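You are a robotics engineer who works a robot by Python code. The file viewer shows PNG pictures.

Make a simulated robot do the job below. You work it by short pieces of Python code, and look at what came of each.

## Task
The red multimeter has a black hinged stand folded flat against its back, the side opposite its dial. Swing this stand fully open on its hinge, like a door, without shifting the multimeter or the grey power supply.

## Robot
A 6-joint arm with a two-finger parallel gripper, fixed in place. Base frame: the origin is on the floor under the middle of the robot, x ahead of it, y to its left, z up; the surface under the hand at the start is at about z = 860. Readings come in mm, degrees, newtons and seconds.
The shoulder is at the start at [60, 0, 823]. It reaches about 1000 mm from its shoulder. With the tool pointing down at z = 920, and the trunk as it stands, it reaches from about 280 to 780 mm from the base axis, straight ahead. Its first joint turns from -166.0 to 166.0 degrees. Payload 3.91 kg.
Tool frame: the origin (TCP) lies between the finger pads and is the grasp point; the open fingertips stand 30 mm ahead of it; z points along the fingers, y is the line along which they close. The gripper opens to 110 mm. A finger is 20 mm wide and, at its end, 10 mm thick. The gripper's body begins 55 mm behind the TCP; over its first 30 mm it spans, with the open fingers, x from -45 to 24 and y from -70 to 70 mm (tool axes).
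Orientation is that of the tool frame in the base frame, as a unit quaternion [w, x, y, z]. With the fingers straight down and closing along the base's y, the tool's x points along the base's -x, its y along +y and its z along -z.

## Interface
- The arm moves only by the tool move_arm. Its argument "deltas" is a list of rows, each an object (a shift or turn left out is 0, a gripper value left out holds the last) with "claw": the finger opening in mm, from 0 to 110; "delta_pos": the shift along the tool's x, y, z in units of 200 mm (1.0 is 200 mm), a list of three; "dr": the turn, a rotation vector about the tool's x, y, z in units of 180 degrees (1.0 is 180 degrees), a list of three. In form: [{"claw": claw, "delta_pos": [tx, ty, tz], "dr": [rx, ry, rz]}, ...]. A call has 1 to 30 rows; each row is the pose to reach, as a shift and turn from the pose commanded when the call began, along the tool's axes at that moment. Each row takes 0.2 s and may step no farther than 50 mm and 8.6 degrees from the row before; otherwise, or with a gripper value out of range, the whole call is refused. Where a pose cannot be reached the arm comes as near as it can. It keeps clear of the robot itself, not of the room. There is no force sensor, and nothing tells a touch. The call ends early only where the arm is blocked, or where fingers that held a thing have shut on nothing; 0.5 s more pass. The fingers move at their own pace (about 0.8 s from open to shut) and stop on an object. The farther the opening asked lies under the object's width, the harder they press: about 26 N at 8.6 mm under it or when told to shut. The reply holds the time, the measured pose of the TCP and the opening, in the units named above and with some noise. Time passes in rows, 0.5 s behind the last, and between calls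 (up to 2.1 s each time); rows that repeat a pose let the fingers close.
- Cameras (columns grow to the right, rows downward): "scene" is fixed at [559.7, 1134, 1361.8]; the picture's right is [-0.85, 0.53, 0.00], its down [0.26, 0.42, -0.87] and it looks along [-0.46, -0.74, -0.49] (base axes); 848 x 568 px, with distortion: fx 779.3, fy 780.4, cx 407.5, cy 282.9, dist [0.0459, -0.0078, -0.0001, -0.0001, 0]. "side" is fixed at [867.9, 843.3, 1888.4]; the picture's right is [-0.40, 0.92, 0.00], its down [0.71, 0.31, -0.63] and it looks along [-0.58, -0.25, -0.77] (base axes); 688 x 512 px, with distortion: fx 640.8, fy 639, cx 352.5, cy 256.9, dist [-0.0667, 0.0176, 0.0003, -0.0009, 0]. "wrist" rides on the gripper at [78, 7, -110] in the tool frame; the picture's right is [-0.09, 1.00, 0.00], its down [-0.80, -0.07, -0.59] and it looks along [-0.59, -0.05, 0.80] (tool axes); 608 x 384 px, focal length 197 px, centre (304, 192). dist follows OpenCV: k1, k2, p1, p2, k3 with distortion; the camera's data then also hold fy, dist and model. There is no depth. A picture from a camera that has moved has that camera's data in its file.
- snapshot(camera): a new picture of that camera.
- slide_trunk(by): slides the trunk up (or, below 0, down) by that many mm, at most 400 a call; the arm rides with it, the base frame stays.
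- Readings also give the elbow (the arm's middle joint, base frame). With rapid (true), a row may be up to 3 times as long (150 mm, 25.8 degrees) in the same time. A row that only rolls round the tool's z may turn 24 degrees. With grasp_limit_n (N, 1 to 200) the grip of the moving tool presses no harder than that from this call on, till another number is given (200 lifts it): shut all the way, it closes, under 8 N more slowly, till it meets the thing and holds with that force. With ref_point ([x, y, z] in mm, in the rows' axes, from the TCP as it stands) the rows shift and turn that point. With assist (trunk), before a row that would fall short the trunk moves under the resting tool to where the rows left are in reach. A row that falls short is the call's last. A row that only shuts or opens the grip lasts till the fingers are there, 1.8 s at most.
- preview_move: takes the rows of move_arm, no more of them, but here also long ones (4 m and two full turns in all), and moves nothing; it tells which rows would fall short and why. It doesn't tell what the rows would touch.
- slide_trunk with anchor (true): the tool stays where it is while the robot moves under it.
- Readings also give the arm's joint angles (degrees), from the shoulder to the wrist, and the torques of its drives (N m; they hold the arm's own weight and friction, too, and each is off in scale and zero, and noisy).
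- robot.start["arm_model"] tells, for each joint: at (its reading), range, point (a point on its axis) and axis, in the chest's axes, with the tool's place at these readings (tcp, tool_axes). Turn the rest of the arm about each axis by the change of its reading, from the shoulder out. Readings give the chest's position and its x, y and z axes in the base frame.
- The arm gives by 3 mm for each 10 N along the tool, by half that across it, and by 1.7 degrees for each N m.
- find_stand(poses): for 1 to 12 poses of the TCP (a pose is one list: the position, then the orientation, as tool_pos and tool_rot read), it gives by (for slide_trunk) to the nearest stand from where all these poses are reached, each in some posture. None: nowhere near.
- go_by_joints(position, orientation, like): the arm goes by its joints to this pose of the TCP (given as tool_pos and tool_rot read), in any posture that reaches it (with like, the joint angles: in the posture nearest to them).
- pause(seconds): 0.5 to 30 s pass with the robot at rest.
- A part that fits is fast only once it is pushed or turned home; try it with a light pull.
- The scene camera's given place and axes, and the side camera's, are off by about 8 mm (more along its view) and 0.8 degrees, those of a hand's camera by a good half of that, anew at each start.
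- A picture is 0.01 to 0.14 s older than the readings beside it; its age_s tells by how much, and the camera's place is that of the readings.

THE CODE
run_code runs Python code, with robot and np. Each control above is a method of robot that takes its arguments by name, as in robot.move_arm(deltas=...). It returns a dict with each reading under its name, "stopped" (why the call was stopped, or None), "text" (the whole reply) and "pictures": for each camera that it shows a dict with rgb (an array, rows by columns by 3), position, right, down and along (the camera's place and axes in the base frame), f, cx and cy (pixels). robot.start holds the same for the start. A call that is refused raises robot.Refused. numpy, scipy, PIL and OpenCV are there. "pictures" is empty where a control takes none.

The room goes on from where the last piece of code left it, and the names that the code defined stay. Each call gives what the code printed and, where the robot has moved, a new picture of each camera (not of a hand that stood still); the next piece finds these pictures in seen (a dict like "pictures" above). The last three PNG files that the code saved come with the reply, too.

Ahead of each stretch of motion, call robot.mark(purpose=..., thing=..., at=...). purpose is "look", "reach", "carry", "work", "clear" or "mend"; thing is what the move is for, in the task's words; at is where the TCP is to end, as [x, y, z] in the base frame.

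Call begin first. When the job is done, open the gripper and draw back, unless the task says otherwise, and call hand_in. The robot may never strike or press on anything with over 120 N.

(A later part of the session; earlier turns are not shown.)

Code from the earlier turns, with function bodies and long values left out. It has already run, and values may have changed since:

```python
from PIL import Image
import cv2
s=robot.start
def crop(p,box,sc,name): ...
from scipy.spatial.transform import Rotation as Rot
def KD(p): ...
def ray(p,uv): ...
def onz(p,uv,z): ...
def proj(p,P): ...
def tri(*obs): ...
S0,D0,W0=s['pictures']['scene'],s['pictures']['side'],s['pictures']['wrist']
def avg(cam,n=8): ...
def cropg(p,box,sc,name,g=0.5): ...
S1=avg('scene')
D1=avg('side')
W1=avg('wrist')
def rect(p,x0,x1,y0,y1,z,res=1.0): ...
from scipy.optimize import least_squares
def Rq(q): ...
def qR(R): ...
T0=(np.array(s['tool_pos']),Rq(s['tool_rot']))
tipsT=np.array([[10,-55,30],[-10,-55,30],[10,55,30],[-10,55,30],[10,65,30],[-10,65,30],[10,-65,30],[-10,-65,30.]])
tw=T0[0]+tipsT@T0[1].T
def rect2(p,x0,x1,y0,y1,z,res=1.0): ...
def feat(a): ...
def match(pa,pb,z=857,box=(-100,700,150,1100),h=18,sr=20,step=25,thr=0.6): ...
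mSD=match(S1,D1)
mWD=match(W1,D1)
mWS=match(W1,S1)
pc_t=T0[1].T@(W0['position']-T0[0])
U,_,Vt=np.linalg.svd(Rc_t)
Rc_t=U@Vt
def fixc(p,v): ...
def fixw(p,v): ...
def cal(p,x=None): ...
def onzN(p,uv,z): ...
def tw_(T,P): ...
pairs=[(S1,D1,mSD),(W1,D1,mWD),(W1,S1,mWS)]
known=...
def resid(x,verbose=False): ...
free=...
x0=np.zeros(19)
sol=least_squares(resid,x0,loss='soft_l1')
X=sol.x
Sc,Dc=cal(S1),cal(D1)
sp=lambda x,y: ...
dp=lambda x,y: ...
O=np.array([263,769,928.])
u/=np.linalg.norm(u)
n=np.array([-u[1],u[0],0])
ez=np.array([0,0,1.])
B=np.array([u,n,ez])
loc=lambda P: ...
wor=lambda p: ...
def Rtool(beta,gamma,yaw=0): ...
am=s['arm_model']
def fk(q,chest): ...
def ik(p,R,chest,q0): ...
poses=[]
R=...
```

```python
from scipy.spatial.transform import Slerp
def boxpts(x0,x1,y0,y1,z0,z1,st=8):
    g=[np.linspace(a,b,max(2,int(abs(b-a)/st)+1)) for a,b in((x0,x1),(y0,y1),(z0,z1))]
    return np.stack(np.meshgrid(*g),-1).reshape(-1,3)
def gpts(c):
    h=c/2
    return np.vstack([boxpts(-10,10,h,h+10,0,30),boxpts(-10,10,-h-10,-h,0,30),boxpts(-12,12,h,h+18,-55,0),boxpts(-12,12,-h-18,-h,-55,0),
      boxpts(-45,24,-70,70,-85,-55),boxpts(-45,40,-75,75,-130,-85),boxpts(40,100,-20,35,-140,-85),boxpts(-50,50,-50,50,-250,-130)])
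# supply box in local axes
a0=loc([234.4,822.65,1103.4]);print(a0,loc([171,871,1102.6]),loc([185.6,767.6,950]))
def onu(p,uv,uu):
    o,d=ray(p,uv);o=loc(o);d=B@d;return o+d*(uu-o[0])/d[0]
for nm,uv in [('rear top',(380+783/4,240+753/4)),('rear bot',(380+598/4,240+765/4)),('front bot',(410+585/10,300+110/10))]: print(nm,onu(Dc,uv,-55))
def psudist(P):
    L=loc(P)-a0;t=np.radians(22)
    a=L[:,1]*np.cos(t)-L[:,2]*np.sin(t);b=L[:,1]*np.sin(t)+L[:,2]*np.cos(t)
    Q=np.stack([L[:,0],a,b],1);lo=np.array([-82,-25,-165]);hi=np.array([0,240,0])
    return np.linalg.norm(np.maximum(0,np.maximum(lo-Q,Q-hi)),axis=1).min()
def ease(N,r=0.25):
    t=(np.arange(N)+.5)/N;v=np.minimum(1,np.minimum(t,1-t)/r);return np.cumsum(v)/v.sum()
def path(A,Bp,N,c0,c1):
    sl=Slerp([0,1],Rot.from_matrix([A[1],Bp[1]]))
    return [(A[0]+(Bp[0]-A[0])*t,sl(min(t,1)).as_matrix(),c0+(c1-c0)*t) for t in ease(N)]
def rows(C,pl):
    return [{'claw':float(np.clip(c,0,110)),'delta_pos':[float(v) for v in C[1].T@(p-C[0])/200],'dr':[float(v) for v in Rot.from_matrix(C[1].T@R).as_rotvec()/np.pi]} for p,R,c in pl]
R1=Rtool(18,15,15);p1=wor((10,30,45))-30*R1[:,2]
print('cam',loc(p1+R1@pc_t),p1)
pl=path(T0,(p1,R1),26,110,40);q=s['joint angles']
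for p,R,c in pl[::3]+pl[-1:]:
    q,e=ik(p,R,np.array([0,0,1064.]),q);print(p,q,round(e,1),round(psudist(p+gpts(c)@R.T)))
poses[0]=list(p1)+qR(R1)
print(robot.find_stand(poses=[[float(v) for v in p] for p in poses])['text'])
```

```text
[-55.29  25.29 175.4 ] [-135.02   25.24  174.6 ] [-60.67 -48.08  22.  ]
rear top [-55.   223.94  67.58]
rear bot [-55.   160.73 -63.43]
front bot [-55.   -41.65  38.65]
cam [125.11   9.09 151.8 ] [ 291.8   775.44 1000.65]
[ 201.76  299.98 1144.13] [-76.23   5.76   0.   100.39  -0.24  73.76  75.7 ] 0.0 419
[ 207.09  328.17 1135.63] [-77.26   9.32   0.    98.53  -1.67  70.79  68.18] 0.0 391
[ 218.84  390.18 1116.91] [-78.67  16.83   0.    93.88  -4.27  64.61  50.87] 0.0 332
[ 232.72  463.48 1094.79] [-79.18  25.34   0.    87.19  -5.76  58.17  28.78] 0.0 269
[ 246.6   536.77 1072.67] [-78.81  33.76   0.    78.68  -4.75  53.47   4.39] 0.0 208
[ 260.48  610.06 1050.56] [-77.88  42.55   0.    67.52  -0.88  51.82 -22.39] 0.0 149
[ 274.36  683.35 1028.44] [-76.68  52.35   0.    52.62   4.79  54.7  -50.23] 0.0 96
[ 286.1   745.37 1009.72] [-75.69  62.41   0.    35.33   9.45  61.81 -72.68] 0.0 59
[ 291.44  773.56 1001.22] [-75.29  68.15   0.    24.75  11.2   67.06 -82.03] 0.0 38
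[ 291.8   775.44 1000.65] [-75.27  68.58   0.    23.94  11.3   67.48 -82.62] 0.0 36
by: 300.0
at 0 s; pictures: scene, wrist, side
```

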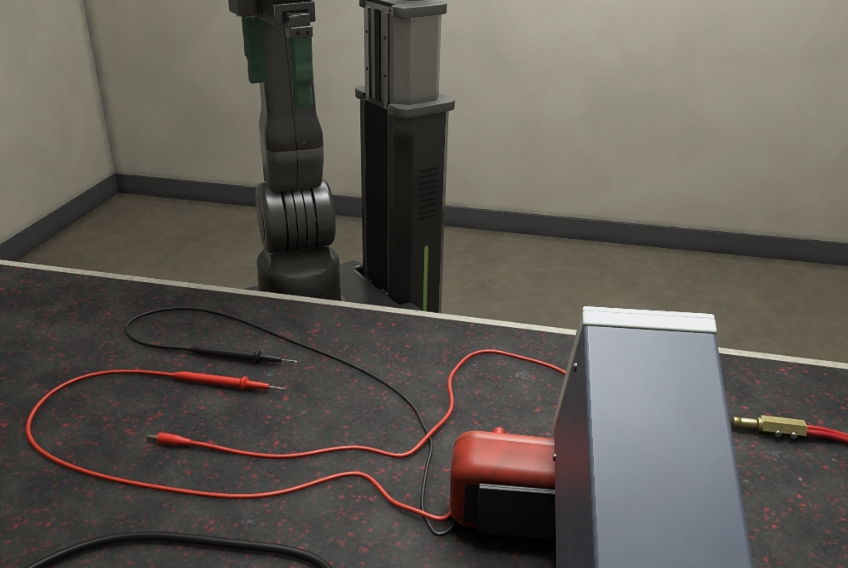

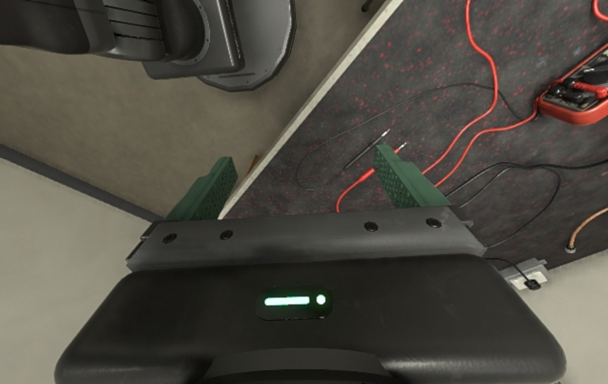

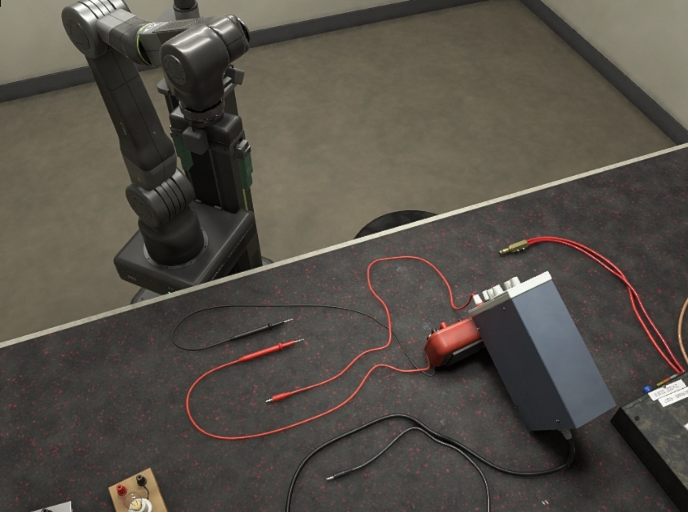

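```python
def psudist(P):
    L=loc(P)-a0;t=np.radians(28)
    a=L[:,1]*np.cos(t)-L[:,2]*np.sin(t);b=L[:,1]*np.sin(t)+L[:,2]*np.cos(t)
    Q=np.stack([L[:,0],a,b],1);lo=np.array([-82,-20,-158]);hi=np.array([0,230,0])
    return np.linalg.norm(np.maximum(0,np.maximum(lo-Q,Q-hi)),axis=1).min()
pose=lambda r:(np.array(r['tool_pos'],float),Rq(r['tool_rot']))
robot.mark(purpose='reach',thing="the multimeter's black hinged stand",at=[float(v) for v in p1])
r=robot.slide_trunk(by=290,anchor=True);print(r['text'])
C=pose(r)
pl=path(C,(p1,R1),27,110,40)
pv=robot.preview_move(deltas=rows(C,pl));print(pv['text'])
```

```text
clock: 5.0
tool_pos: [201.6, 297.9, 1144.3]
tool_rot: [0.001, 0.0, 1.0, -0.001]
opening: 110.0
joint angles: [-75.9, 8.8, 0.0, 106.1, 0.0, 65.2, 75.8]
joint torques: [-0.28, -9.51, 0.09, -7.47, -0.79, 0.14, -0.02]
elbow: [64.7, 17.4, 1544.9]
trunk travel left (down, up): [-528.0, 12.0]
chest position: [-0.6, 1.4, 1112.3]
chest axes: [[1.0, 0.0, 0.0003], [0.0, 1.0, -0.0007], [-0.0003, 0.0007, 1.0]]
every row is in reach
at 5 s; pictures: scene, wrist, side
```

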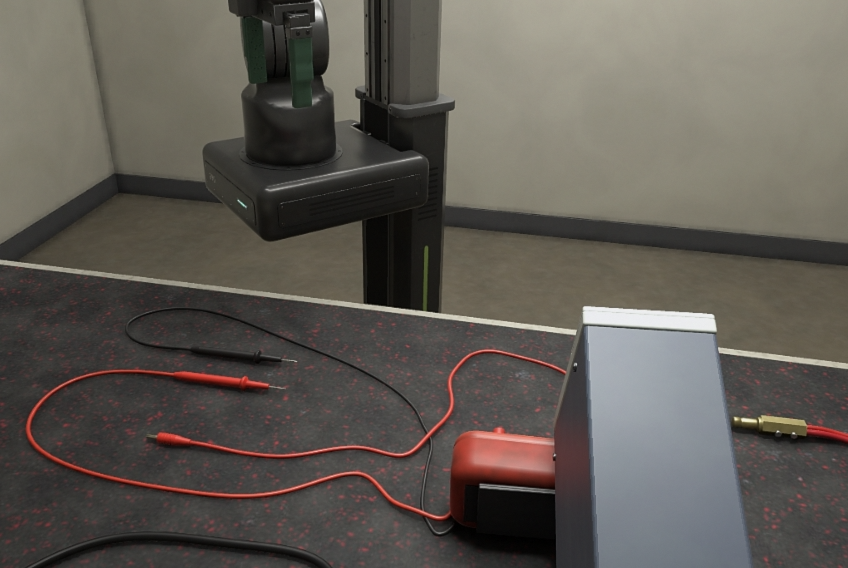

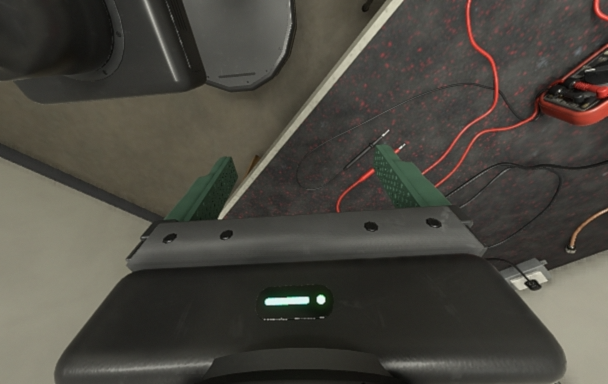

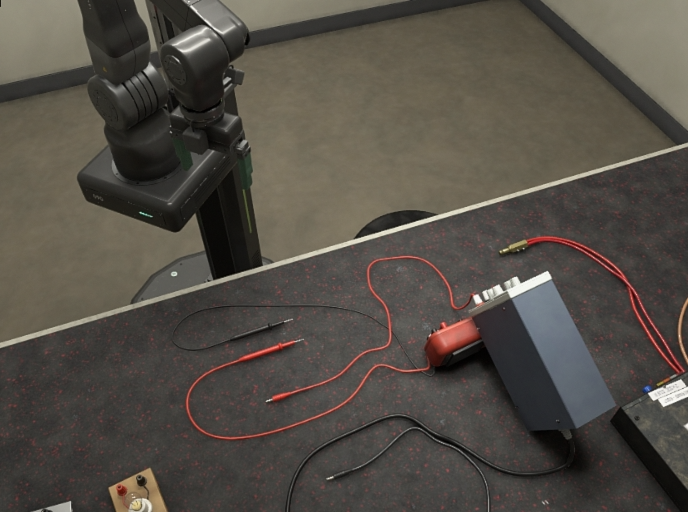

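```python
log=[]
def run(pl,**kw):
    global C,claw,r
    r=robot.move_arm(deltas=rows(C,pl),**kw);C=(pl[-1][0],pl[-1][1]);claw=pl[-1][2];log.append((C,r))
    print(r['text']);T=pose(r)
    print('err local',B@(T[0]-C[0]),B@np.degrees(Rot.from_matrix(T[1]@C[1].T).as_rotvec()))
    return r
def shots(N=8):
    a,b,c=avg('scene',N),avg('side',N),avg('wrist',N);a['k']='s';b['k']='d';c['k']='w'
    for p in(a,b,c):p['T']=pose(r)
    return a,b,c
run(pl)
S2,D2,W2=shots()
cropg(W2,(200,70,400,230),6,'a.png',0.5)
cropg(S2,(380,330,600,568),4,'b.png',0.5);
```

```text
clock: 10.8
tool_pos: [292.7, 775.6, 1000.1]
tool_rot: [-0.18, 0.957, -0.211, -0.087]
opening: 42.1
joint angles: [-75.1, 70.2, 0.0, 28.1, 12.2, 61.6, -83.9]
joint torques: [-0.65, -33.19, -0.05, -8.3, -0.72, -0.44, 0.04]
elbow: [156.7, 373.3, 1303.4]
joints allow a turn about the tool's z of: [250.0, -80.0]
trunk travel left (down, up): [-528.0, 12.0]
chest position: [0.2, 3.6, 1111.8]
chest axes: [[1.0, 0.0, -0.0003], [0.0, 1.0, -0.0027], [0.0003, 0.0027, 1.0]]
err local [ 0.62  0.68 -0.55] [-0.01  0.3  -0.23]
at 11 s; pictures: scene, wrist, side, a.png, b.png
```

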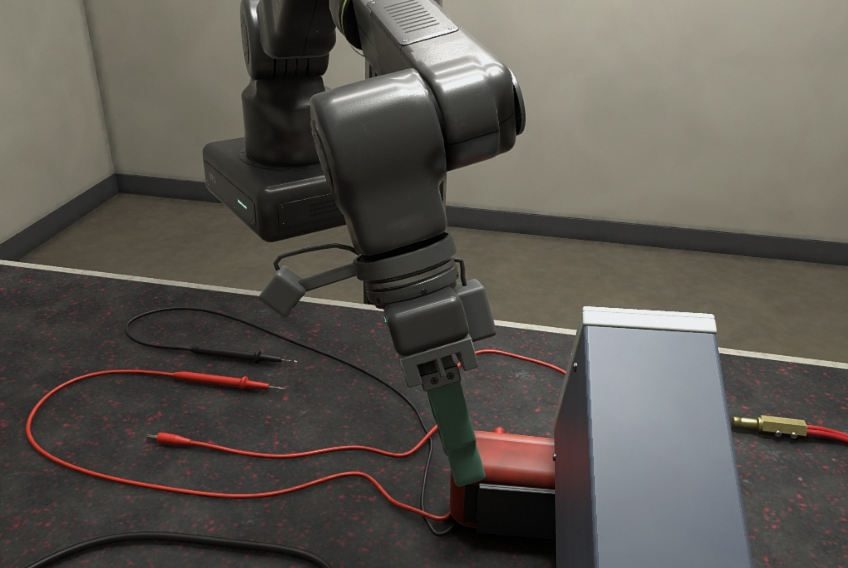

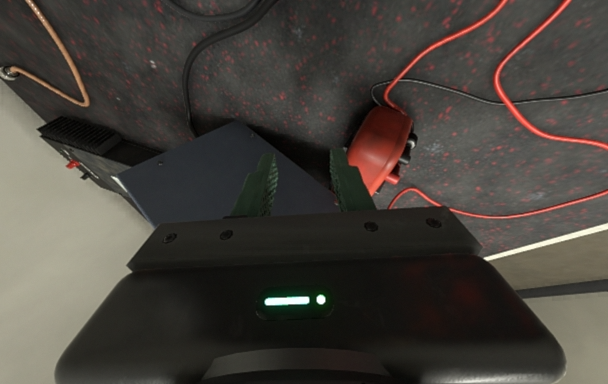

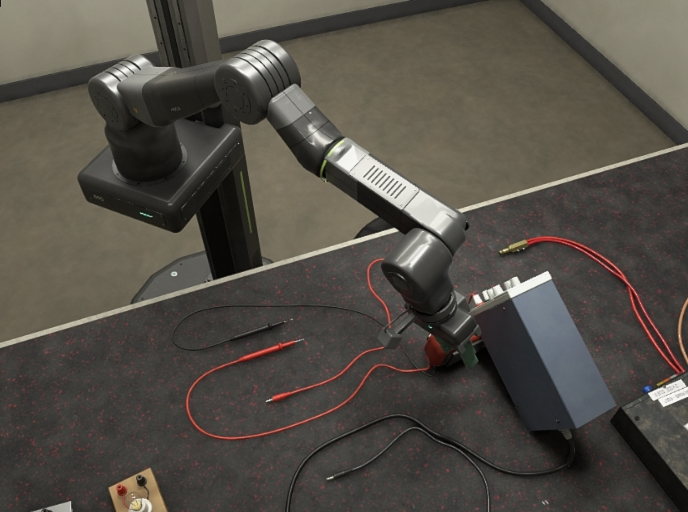

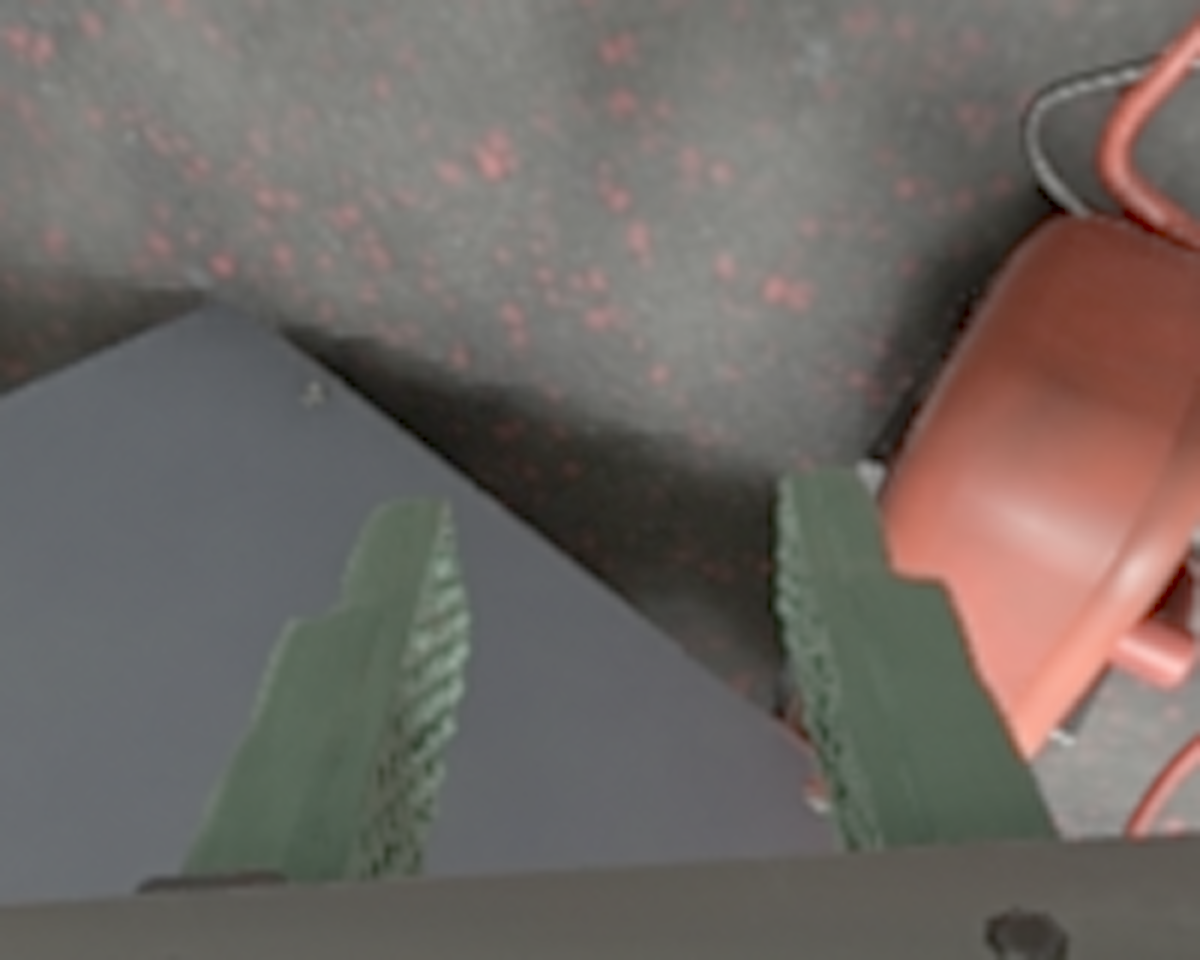

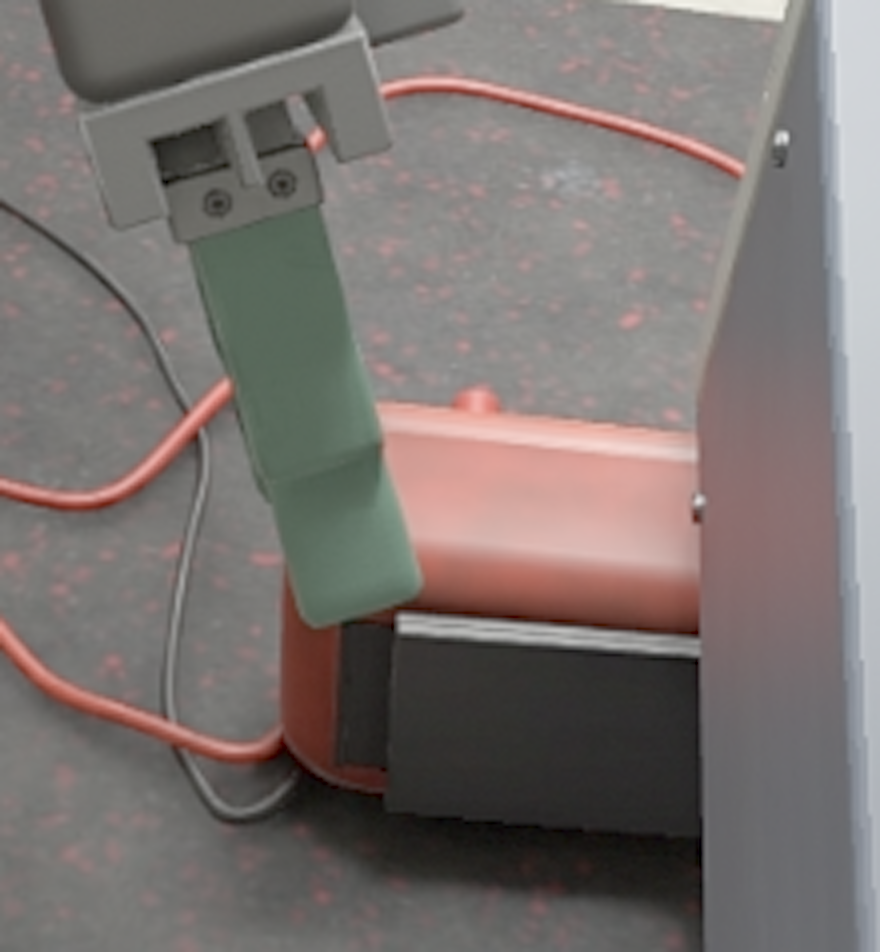

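```python
def tips(T,c,lst): return tw_(T,[[a*10,b*(c/2+t),30] for a,b,t in lst])
def matchc(pa,pb,**kw): return match(cal(pa),cal(pb),z=X[18],sr=12,**kw)
m1=matchc(W2,D1);m2=matchc(W2,S1)
for m in(m1,m2):print(len(m),np.median([x[4] for x in m],0),np.std([x[4] for x in m],0))
W2c=cal(W2)
print((proj(W2c,tips(W2['T'],42.1,[(1,-1,0),(-1,-1,0),(1,1,0),(-1,1,0),(1,1,10),(1,-1,10)]))-[200,70])*6)
print((proj(cal(S2),tips(W2['T'],42.1,[(1,-1,0),(-1,-1,0),(1,-1,10),(-1,-1,10)]))-[380,330])*4)
print((proj(W2c,[[264.74,770.87,927.58],[261.39,766.97,927.75],[257.21,762.53,869.75]])-[200,70])*6)
W2=dict(avg('wrist',24),k='w',T=W2['T'])
cropg(W2,(320,90,420,210),9,'a.png',0.4)
cropg(W2,(335,115,375,165),20,'b.png',0.35)
cropg(D2,(420,310,500,390),10,'c.png',0.5);
```

```text
66 [ 1.32 -2.08  0.  ] [1.16 0.87 0.  ]
9 [-0.42 -3.12  0.  ] [0.62 0.14 0.  ]
[[449.44 494.87]
 [474.44 628.36]
 [779.51 468.47]
 [780.57 605.63]
 [859.27 462.09]
 [372.37 501.03]]
[[317.38 616.13]
 [429.82 581.41]
 [327.02 642.2 ]
 [441.58 606.79]]
[[865.01 454.42]
 [895.93 464.88]
 [973.51 280.4 ]]
at 11 s; pictures: a.png, b.png, c.png
```

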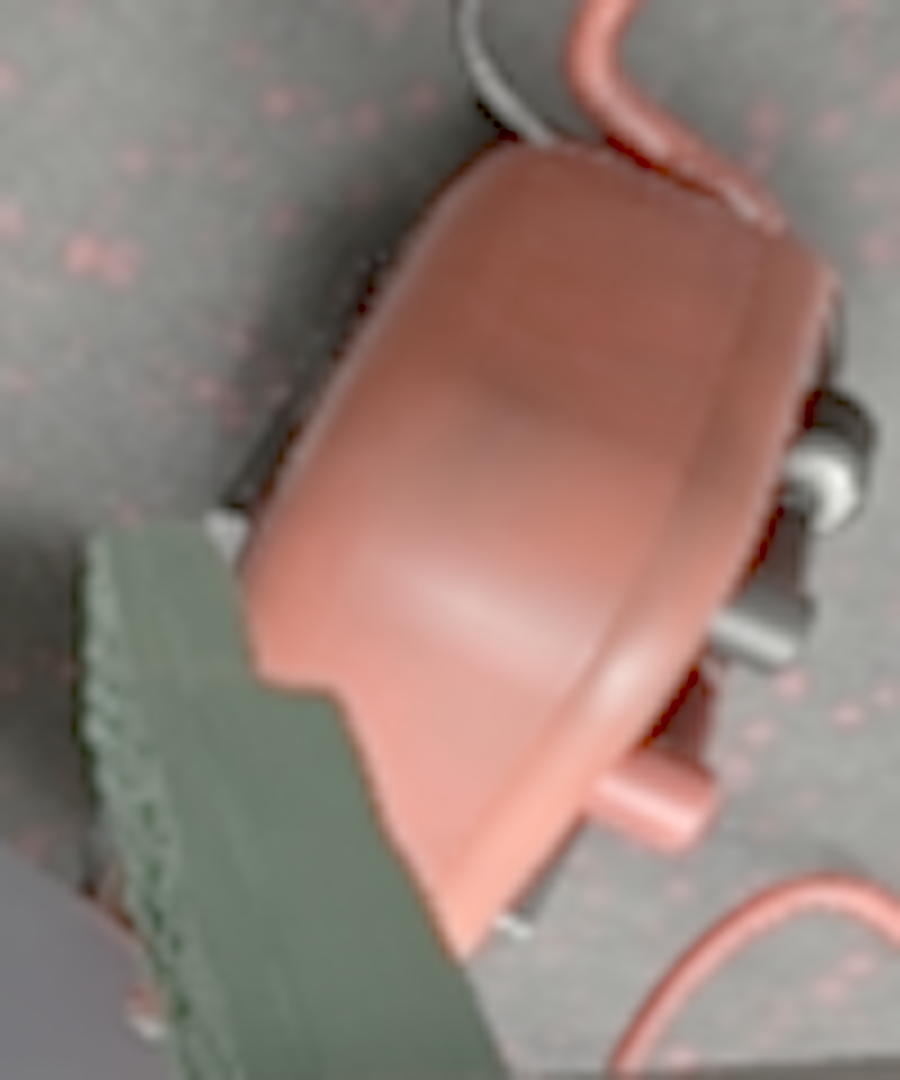

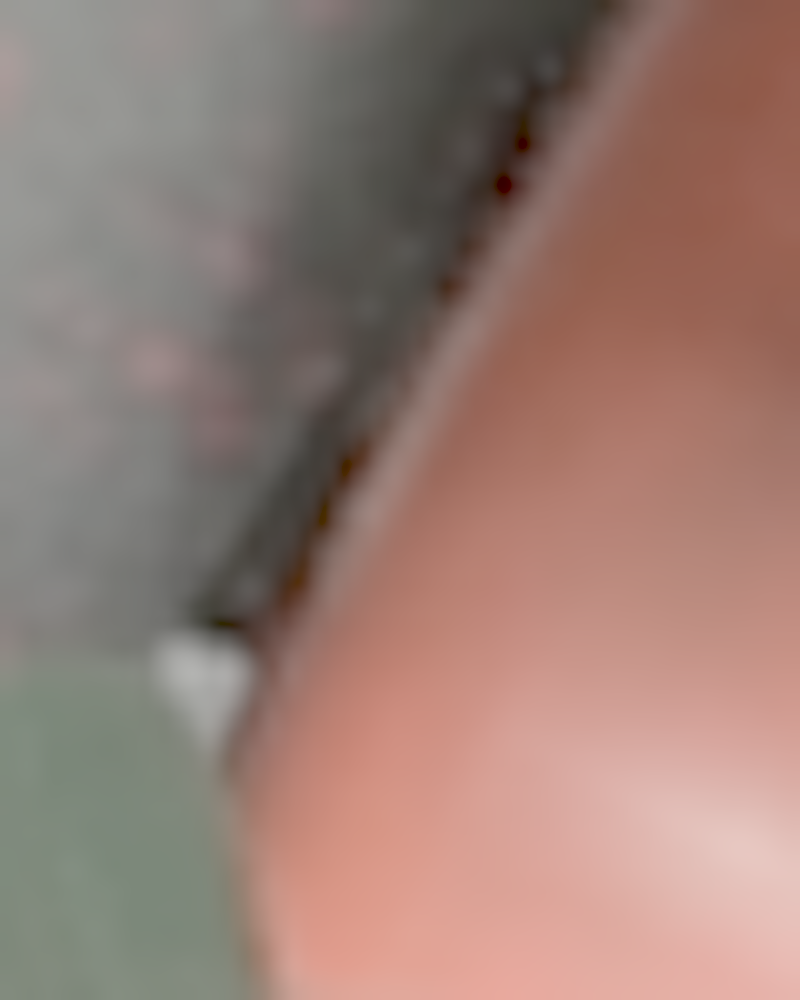

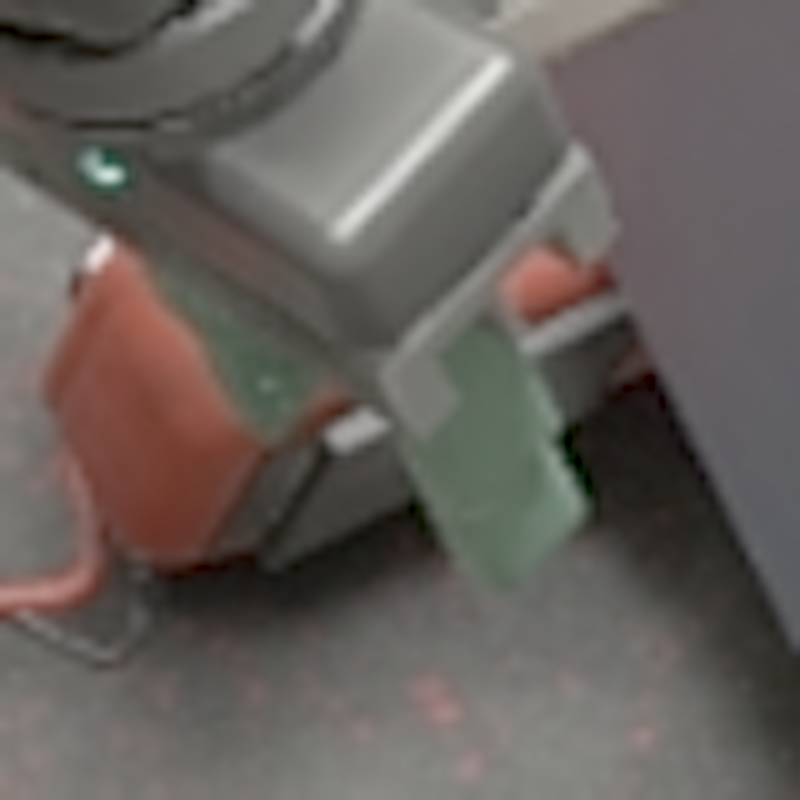

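```python
pairs+= [(W2,D1,m1),(W2,S1,m2)]
T2=W2['T']
known+=[(W2,tips(T2,42.1,[(1,-1,0),(1,1,0)]),np.array([[446,499],[781,473]])/6+[200,70],0.5),
        (S2,tw_(T2,[[0,-29,29.5]]),np.array([[(312+424)/2,(631+594)/2]])/4+[380,330],0.7),
        (D2,tw_(T2,[[0,-29,29.5]]),np.array([[(505+592)/2,(600+520)/2]])/10+[420,310],0.7)]
free+=[[(S1,(430+296/6,400+528/6)),(D1,(410+44.0,300+55.5)),(W2,(335+165/20,115+630/20))],
       [(S1,(430+748/6,400+338/6)),(D1,(410+68.3,300+28.8)),(W2,(320+148/9,90+1022/9))],
       [(D1,(380+545/4,240+668/4)),(W2,(200+316/6,70+392/6))],
       [(D1,(380+598/4,240+765/4)),(W2,(200+222/6,70+292/6))]]
sol=least_squares(resid,X,loss='soft_l1');X=sol.x;print(X);resid(X,True)
print(np.sqrt(np.diag(np.linalg.inv(sol.jac.T@sol.jac))))
Sc,Dc,W2c=cal(S1),cal(D1),cal(W2)
wp=lambda x,y:(W2c,(335+x/20,115+y/20))
for nm,o in [('top outer',(sp(296,528),dp(440,555),wp(165,630))),('top inner',(sp(297,500),dp(425,530),wp(258,655))),('bot outer',(sp(279,797),dp(368,672))),('bot outer w',(sp(279,797),dp(368,672),wp(520,75))),('pad top',(sp(212,515),dp(365,550))),('pad bot',(sp(207,727),dp(305,660)))]:
    P,e=tri(*o);print(nm,P,loc(P),e)
S1=dict(S1);
cropg(S1,(455,470,505,540),14,'a.png',0.35)
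cropg(D1,(435,335,490,372),20,'b.png',0.4);
```

```text
[ -1.07 -10.67 -12.36  -0.45   1.04  -0.8  -10.53  -5.3   -6.11   0.01
   0.4    0.02  -3.35  -0.38  -3.01  -0.08  -0.01  -0.23 860.16]
pair s d 152 [0.01 0.01] [0.13 0.1 ]
pair w d 181 [-0.02 -0.  ] [0.23 0.15]
pair w s 39 [-0.12 -0.05] [0.15 0.13]
pair w d 66 [-0.15  0.09] [0.23 0.14]
pair w s 9 [0.2  0.12] [0.31 0.12]
known w [ 1.63 -0.57  1.93  0.73 -0.64 -0.25 -1.3   1.1 ]
known s [ 0.54 -0.65 -0.02 -0.21 -0.58  0.06 -1.24 -0.13 -1.4  -0.09]
known d [ 0.16 -0.31 -0.04  0.16  0.82 -0.34  0.34  0.11]
known w [ 1.37 -0.35 -0.04 -0.3 ]
known s [-0.09 -1.89]
known d [-1.32 -1.05]
free [ 232.77  825.25 1103.22] [ 0.1  -0.02  0.02  0.06]
free [ 169.03  873.76 1102.37] [ 0.5  -0.22 -0.09  0.17]
free [ 178.12  883.77 1097.21] [-0.3   0.23  0.16 -0.08]
free [263.39 772.98 925.74] [-0.03  0.36 -0.11 -0.1  -0.18  0.13]
free [212.34 797.71 953.09] [ 0.01 -0.72  0.29 -0.07 -0.04 -0.68]
free [294.93 899.7  887.58] [-0.05  0.19  0.05  0.24]
free [315.11 933.74 858.3 ] [-0.45  0.74  0.19  1.06]
[0.93 0.76 0.9  0.05 0.05 0.06 1.34 2.1  1.26 0.09 0.06 0.07 0.33 0.29
 0.38 0.03 0.05 0.05 0.42]
top outer [263.39 772.98 925.74] [-2.11  3.4  -2.26] [0.2, 0.3, 0.2]
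top inner [260.32 769.18 926.04] [-2.24 -1.49 -1.96] [0.2, 0.4, 0.4]
bot outer [256.36 765.   868.29] [ -2.85  -7.21 -59.71] [0.0, 0.0]
bot outer w [255.85 764.81 868.  ] [ -3.15  -7.67 -60.  ] [0.3, 0.4, 0.6]
pad top [266.21 760.65 920.95] [ 7.62 -4.69 -7.05] [1.2, 1.2]
pad bot [261.32 754.22 874.  ] [  7.64 -12.77 -54.  ] [0.5, 0.5]
at 11 s; pictures: a.png, b.png
```

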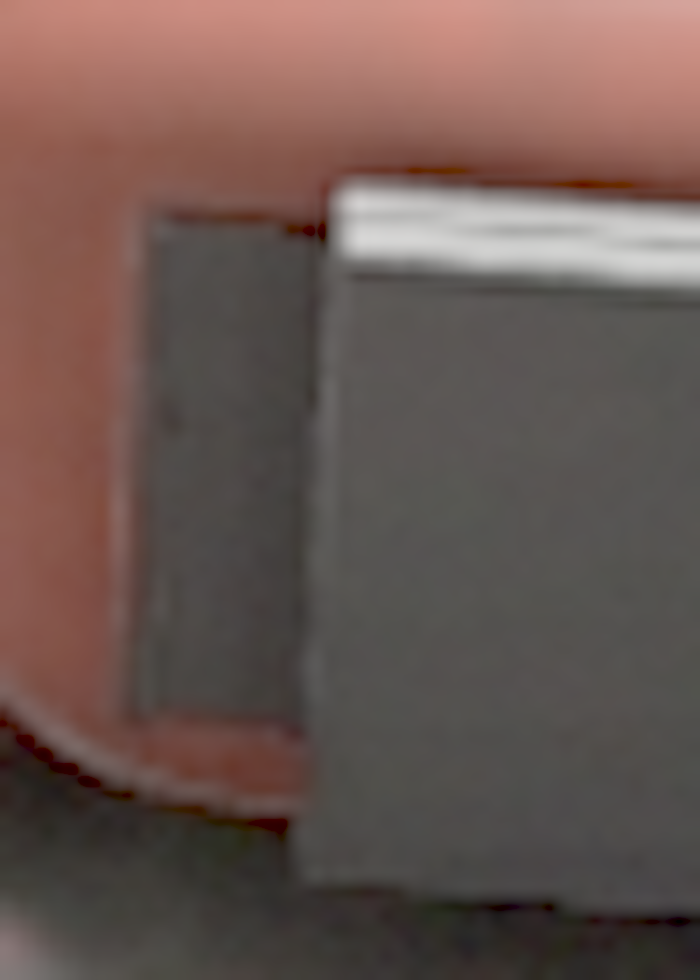

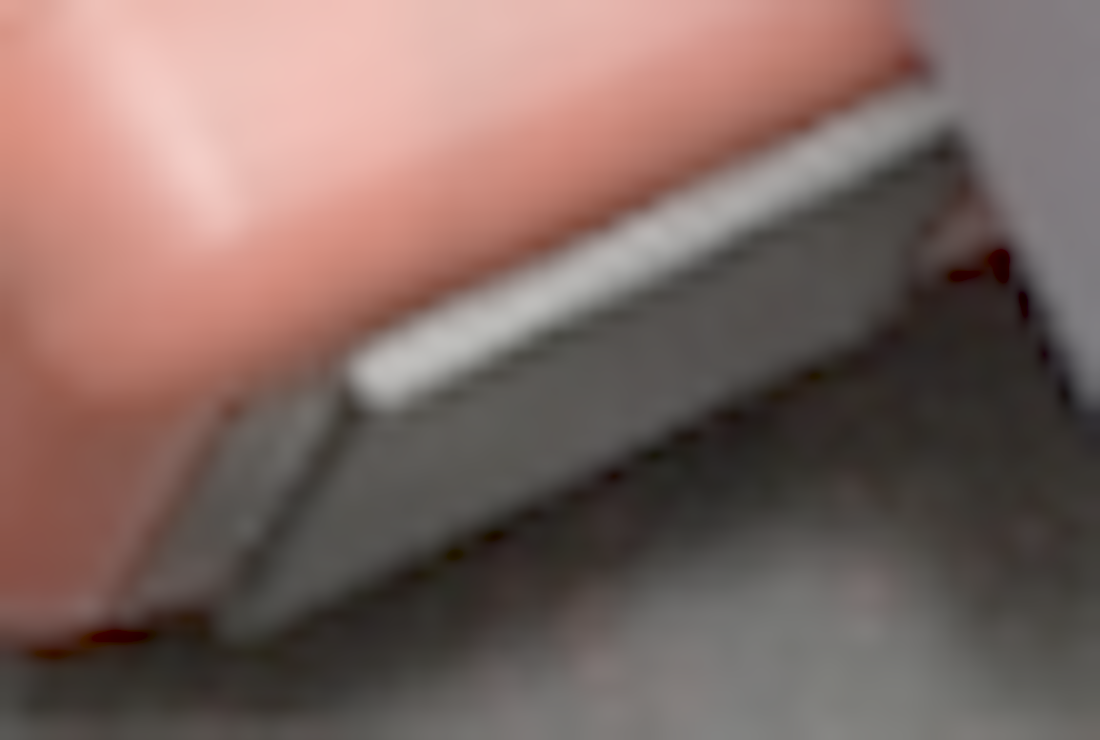

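```python
Pto=tri(sp(296,526),dp(440,555),wp(165,630))[0];Pbo=tri(sp(279,797),dp(368,672))[0]
def edge_rows(p,cols,r0,r1,sign=1):
    g=p['rgbf'][...,1];out=[]
    for c,a,b in zip(cols,r0,r1):
        v=g[int(a):int(b),c];w=np.clip(v-0.45*v.max()-0.55*np.median(np.r_[v[:2],v[-2:]]),0,None)
        out.append((c+.5,int(a)+.5+(w*np.arange(len(v))).sum()/w.sum()))
    return np.array(out)
cs=np.arange(483,552);m_=486+(cs-483)*0.08;eS=edge_rows(S1,cs,m_-6,m_+7)
cd=np.arange(456,479);m_=353+(cd-456)*(-0.49);eD=edge_rows(D1,cd,m_-4,m_+5)
def plane(p,e):
    d=np.array([ray(p,uv)[1] for uv in e]);return np.linalg.svd(d)[2][-1]
nS,nD=plane(Sc,eS),plane(Dc,eD);d=np.cross(nS,nD);d/=np.linalg.norm(d);d*=np.sign(d@u);print('edge dir',B@d*100, np.degrees(np.arccos(abs(nS@nD))))
for nn in(nS,nD):
    h=np.cross(nn,ez);h/=np.linalg.norm(h);print('if level',B@h*100)
u2=np.cross(nS,ez);u2/=np.linalg.norm(u2);u2*=np.sign(u2@u)
a2=Pto-Pbo;print('width',np.linalg.norm(a2),a2@u2);a2-=u2*(a2@u2);a2/=np.linalg.norm(a2);n2=np.cross(a2,u2)
M=np.array([u2,n2,a2]);print(M@B.T*100,np.degrees(np.arccos(a2[2])))
ml=lambda P:(np.array(P)-Pto)@M.T
mw=lambda p:Pto+np.array(p,float)@M
def onm(p,uv,ax,val):
    o,d=ray(p,uv);o=ml(o);d=M@d;return o+d*(val-o[ax])/d[ax]
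for uv in[(890,325),(912,255),(945,195)]: print('far edge',onm(Dc,(435+uv[0]/20,335+uv[1]/20),1,0),onm(Dc,(435+uv[0]/20,335+uv[1]/20),1,-5))
print('top face centre line',[onm(Sc,e,2,0) for e in eS[[0,-1]]],[onm(Dc,e,2,0) for e in eD[[0,-1]]])
print('psu side',ml([232.77,825.25,1103.22]),ml([212.34,797.71,953.09]),ml([294.93,899.7,887.58]),ml([315.11,933.74,858.3]))
a0=loc([232.77,825.25,1103.22])
chest=np.array(r['chest position']);q=r['joint angles']
for b,g in[(20,3),(25,3),(25,5),(25,0)]:
    R=Rtool(b,g,0);c=18
    p=mw((0,-1.5,0))-R@np.array([0,c/2+7.5,30])
    print(b,g,ik(p,R,chest,q),psudist(p+gpts(c)@R.T),ml(p+R@pc_t))
print(fk(q,chest)[0],r['tool_pos'])
```

```text
edge dir [99.98 -1.76 -0.34] 23.60707197202316
if level [99.99 -1.39  0.  ]
if level [-99.99   1.61   0.  ]
width 58.627067176686694 0.6660391780605796
[[ 99.99  -1.39   0.  ]
 [  1.37  98.33 -18.13]
 [  0.25  18.13  98.34]] 10.444787406271828
far edge [-73.82   0.   -61.82] [-84.34  -5.   -84.49]
far edge [-69.31   0.   -39.99] [-79.74  -5.   -62.2 ]
far edge [-67.93   0.   -24.36] [-78.33  -5.   -46.24]
top face centre line [array([-3.24, -2.06, -0.  ]), array([-54.98,  -1.96,   0.  ])] [array([-7.06, -2.39,  0.  ]), array([-53.39,  -2.1 ,   0.  ])]
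psu side [-56.44 -10.34 178.36] [-55.49 -16.83  24.5 ] [-53.57 124.09 -16.13] [-58.73 167.99 -37.81]
20 3 (array([-74.2 ,  79.72,   0.  ,  13.59,  17.89,  77.  , -70.5 ]), np.float64(5.297280702218171e-12)) 42.23495853481959 [119.99 -15.68 102.69]
25 3 (array([-72.7 ,  78.84,   0.  ,  15.87,  23.19,  74.76, -73.41]), np.float64(3.0970100179162505e-13)) 47.247183123947465 [128.55 -13.36  92.07]
25 5 (array([-72.91,  77.3 ,   0.  ,  19.26,  22.83,  71.24, -73.81]), np.float64(6.410646369568136e-13)) 47.339009553887784 [128.63 -17.67  91.31]
25 0 (array([-72.42,  81.49,   0.  ,  10.09,  23.77,  80.35, -72.58]), np.float64(1.9348568769525608e-13)) 47.04447729936902 [128.33  -6.86  92.99]
[ 292.17  775.32 1001.49] [292.7, 775.6, 1000.1]
at 11 s; pictures: none, as the robot has not moved
```

```python
Hm=np.array([-71,-2.5,0.])
def sw(pt,th):   # point of the stand (closed coords) after opening by th
    return mw(Hm+Rot.from_rotvec([0,0,np.radians(th)]).apply(np.array(pt,float)-Hm))
cl=16
def poseA(th,press,g,b=30,yaw=None,dn=0,c=cl):
    R=Rtool(b,g,-0.8+(th if yaw is None else yaw))
    return sw((0,-1.5+dn,0),th)-R@np.array([1,c/2+7.5,30-press]),R
tg=[poseA(0,-8,5,dn=1.5),poseA(0,1,4),poseA(8,1,7),poseA(16,1,11)]
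for p,R in tg: print(ik(p,R,chest,q)[0],psudist(p+gpts(cl)@R.T))
for t in tg: print(robot.preview_move(deltas=rows(C,[(t[0],t[1],cl)]))['text'])
# clearance of fingers from the meter body (rounded box) on the way
def meterdist(P):
    L=ml(P);Rr=12;lo=np.array([-160,-55,-72])+Rr;hi=np.array([23,-6.2,16])-Rr
    return (np.linalg.norm(np.maximum(0,np.maximum(lo-L,L-hi)),axis=1)-Rr).min()
def fpts(c): 
    h=c/2;return np.vstack([boxpts(-10,10,h,h+10,5,30,1.5),boxpts(-11,11,h,h+16,-30,6,2)])
pl=path(C,tg[0],10,42,cl)
print([round(meterdist(p+fpts(c+4)@R.T),1) for p,R,c in pl],[meterdist(p+fpts(cl)@R.T) for p,R in tg])
```

```text
[-71.14  76.29   0.    20.92  28.44  70.35 -76.4 ] 50.475473353868466
[-71.4   77.56   0.    19.39  28.55  71.31 -76.11] 46.42506555839245
[-71.62  77.55   0.    19.67  27.92  68.42 -82.83] 43.949631259361944
[-72.09  76.95   0.    21.4   27.13  63.82 -89.99] 39.20460316447989
every row is in reach
every row is in reach
every row is in reach
every row is in reach
[np.float64(20.3), np.float64(17.9), np.float64(13.9), np.float64(10.1), np.float64(6.4), np.float64(3.3), np.float64(1.0), np.float64(0.1), np.float64(-0.1), np.float64(-0.2)] [np.float64(1.827408210359211), np.float64(0.5026602323721825), np.float64(5.49381068636778), np.float64(11.626211183345298)]
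at 11 s; pictures: scene, wrist, side
```

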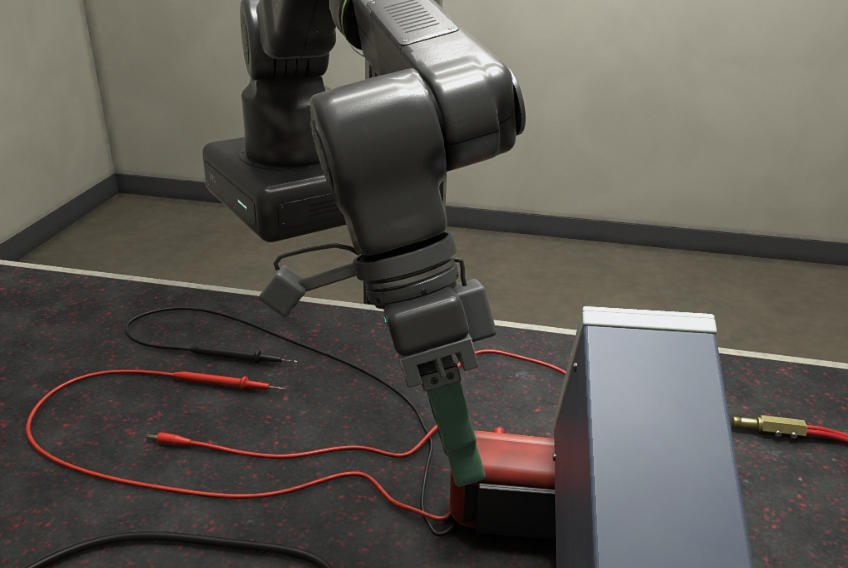

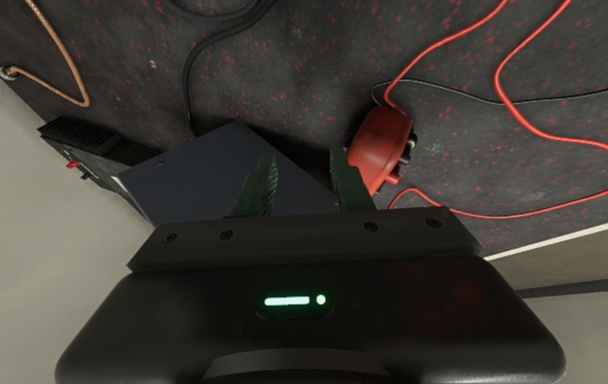

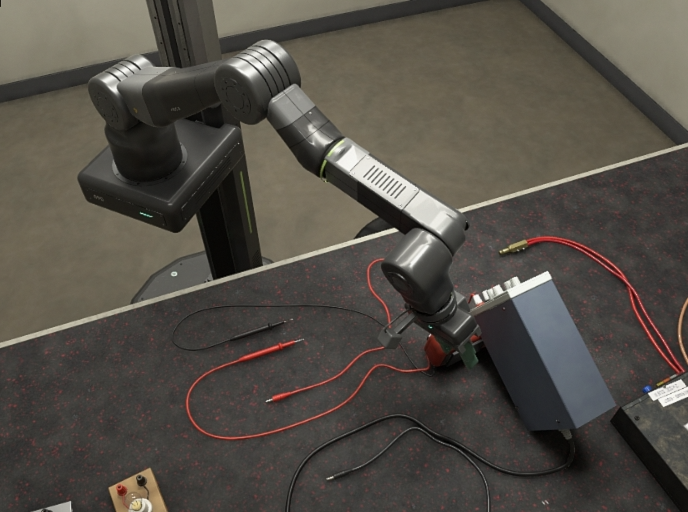

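```python
t=poseA(0,-9,5,dn=3)
robot.mark(purpose='reach',thing="the multimeter's black hinged stand",at=[float(v) for v in tg[1][0]])
pl=[(p,R,cl) for p,R,c in path(C,t,8,cl,cl)]
run(pl)
S3,D3,W3=shots(16);T3=pose(r)
def draw(p,box,sc,lines,name=None,g=0.45):
    a=np.ascontiguousarray(cropg(p,box,sc,None,g));pc=cal(p)
    for P,col in lines:
        uv=((proj(pc,np.array(P))-box[:2])*sc*16-8).astype(np.int32)
        cv2.polylines(a,[uv],False,col,1,cv2.LINE_AA,4)
    if name: Image.fromarray(a).save(name)
    return a
def standl(th,col=(0,255,255)):
    return [([sw(x,th) for x in[(0,0,0),(-72,0,0),(-72,0,-58.6),(0,0,-58.6),(0,0,0),(0,-4.5,0),(-72,-4.5,0)]],col),([sw(x,th) for x in[(0,-4.5,0),(0,-4.5,-58.6)]],col)]
def fingl(T,c):
    return [(tips(T,c,[(1,b,0),(-1,b,0),(-1,b,10),(1,b,10),(1,b,0)]),(255,255,0)) for b in(1,-1)]
L=standl(0)+fingl(T3,r['opening'])
Image.fromarray(np.hstack([cropg(W3,(270,80,370,200),8,None,0.45),draw(W3,(270,80,370,200),8,L)])).save('a.png')
Image.fromarray(np.hstack([cropg(S3,(440,440,540,550),8,None,0.45),draw(S3,(440,440,540,550),8,L)])).save('b.png')
Image.fromarray(np.hstack([cropg(D3,(415,315,495,395),10,None,0.45),draw(D3,(415,315,495,395),10,L)])).save('c.png')
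```

```text
clock: 13.4
tool_pos: [287.3, 770.4, 961.0]
tool_rot: [-0.117, 0.909, -0.324, -0.234]
opening: 16.3
joint angles: [-71.1, 75.9, 0.0, 21.2, 28.5, 70.2, -76.6]
joint torques: [-0.48, -33.52, 0.0, -8.54, -0.3, -0.18, 0.0]
elbow: [189.3, 382.8, 1265.5]
joints allow a turn about the tool's z of: [240.0, -90.0]
trunk travel left (down, up): [-528.0, 12.0]
chest position: [0.4, 3.5, 1111.8]
chest axes: [[1.0, 0.0, -0.0004], [0.0, 1.0, -0.0026], [0.0004, 0.0026, 1.0]]
err local [ 1.15 -1.55  0.23] [ 0.1   0.04 -0.04]
at 13 s; pictures: scene, wrist, side, a.png, b.png, c.png
```

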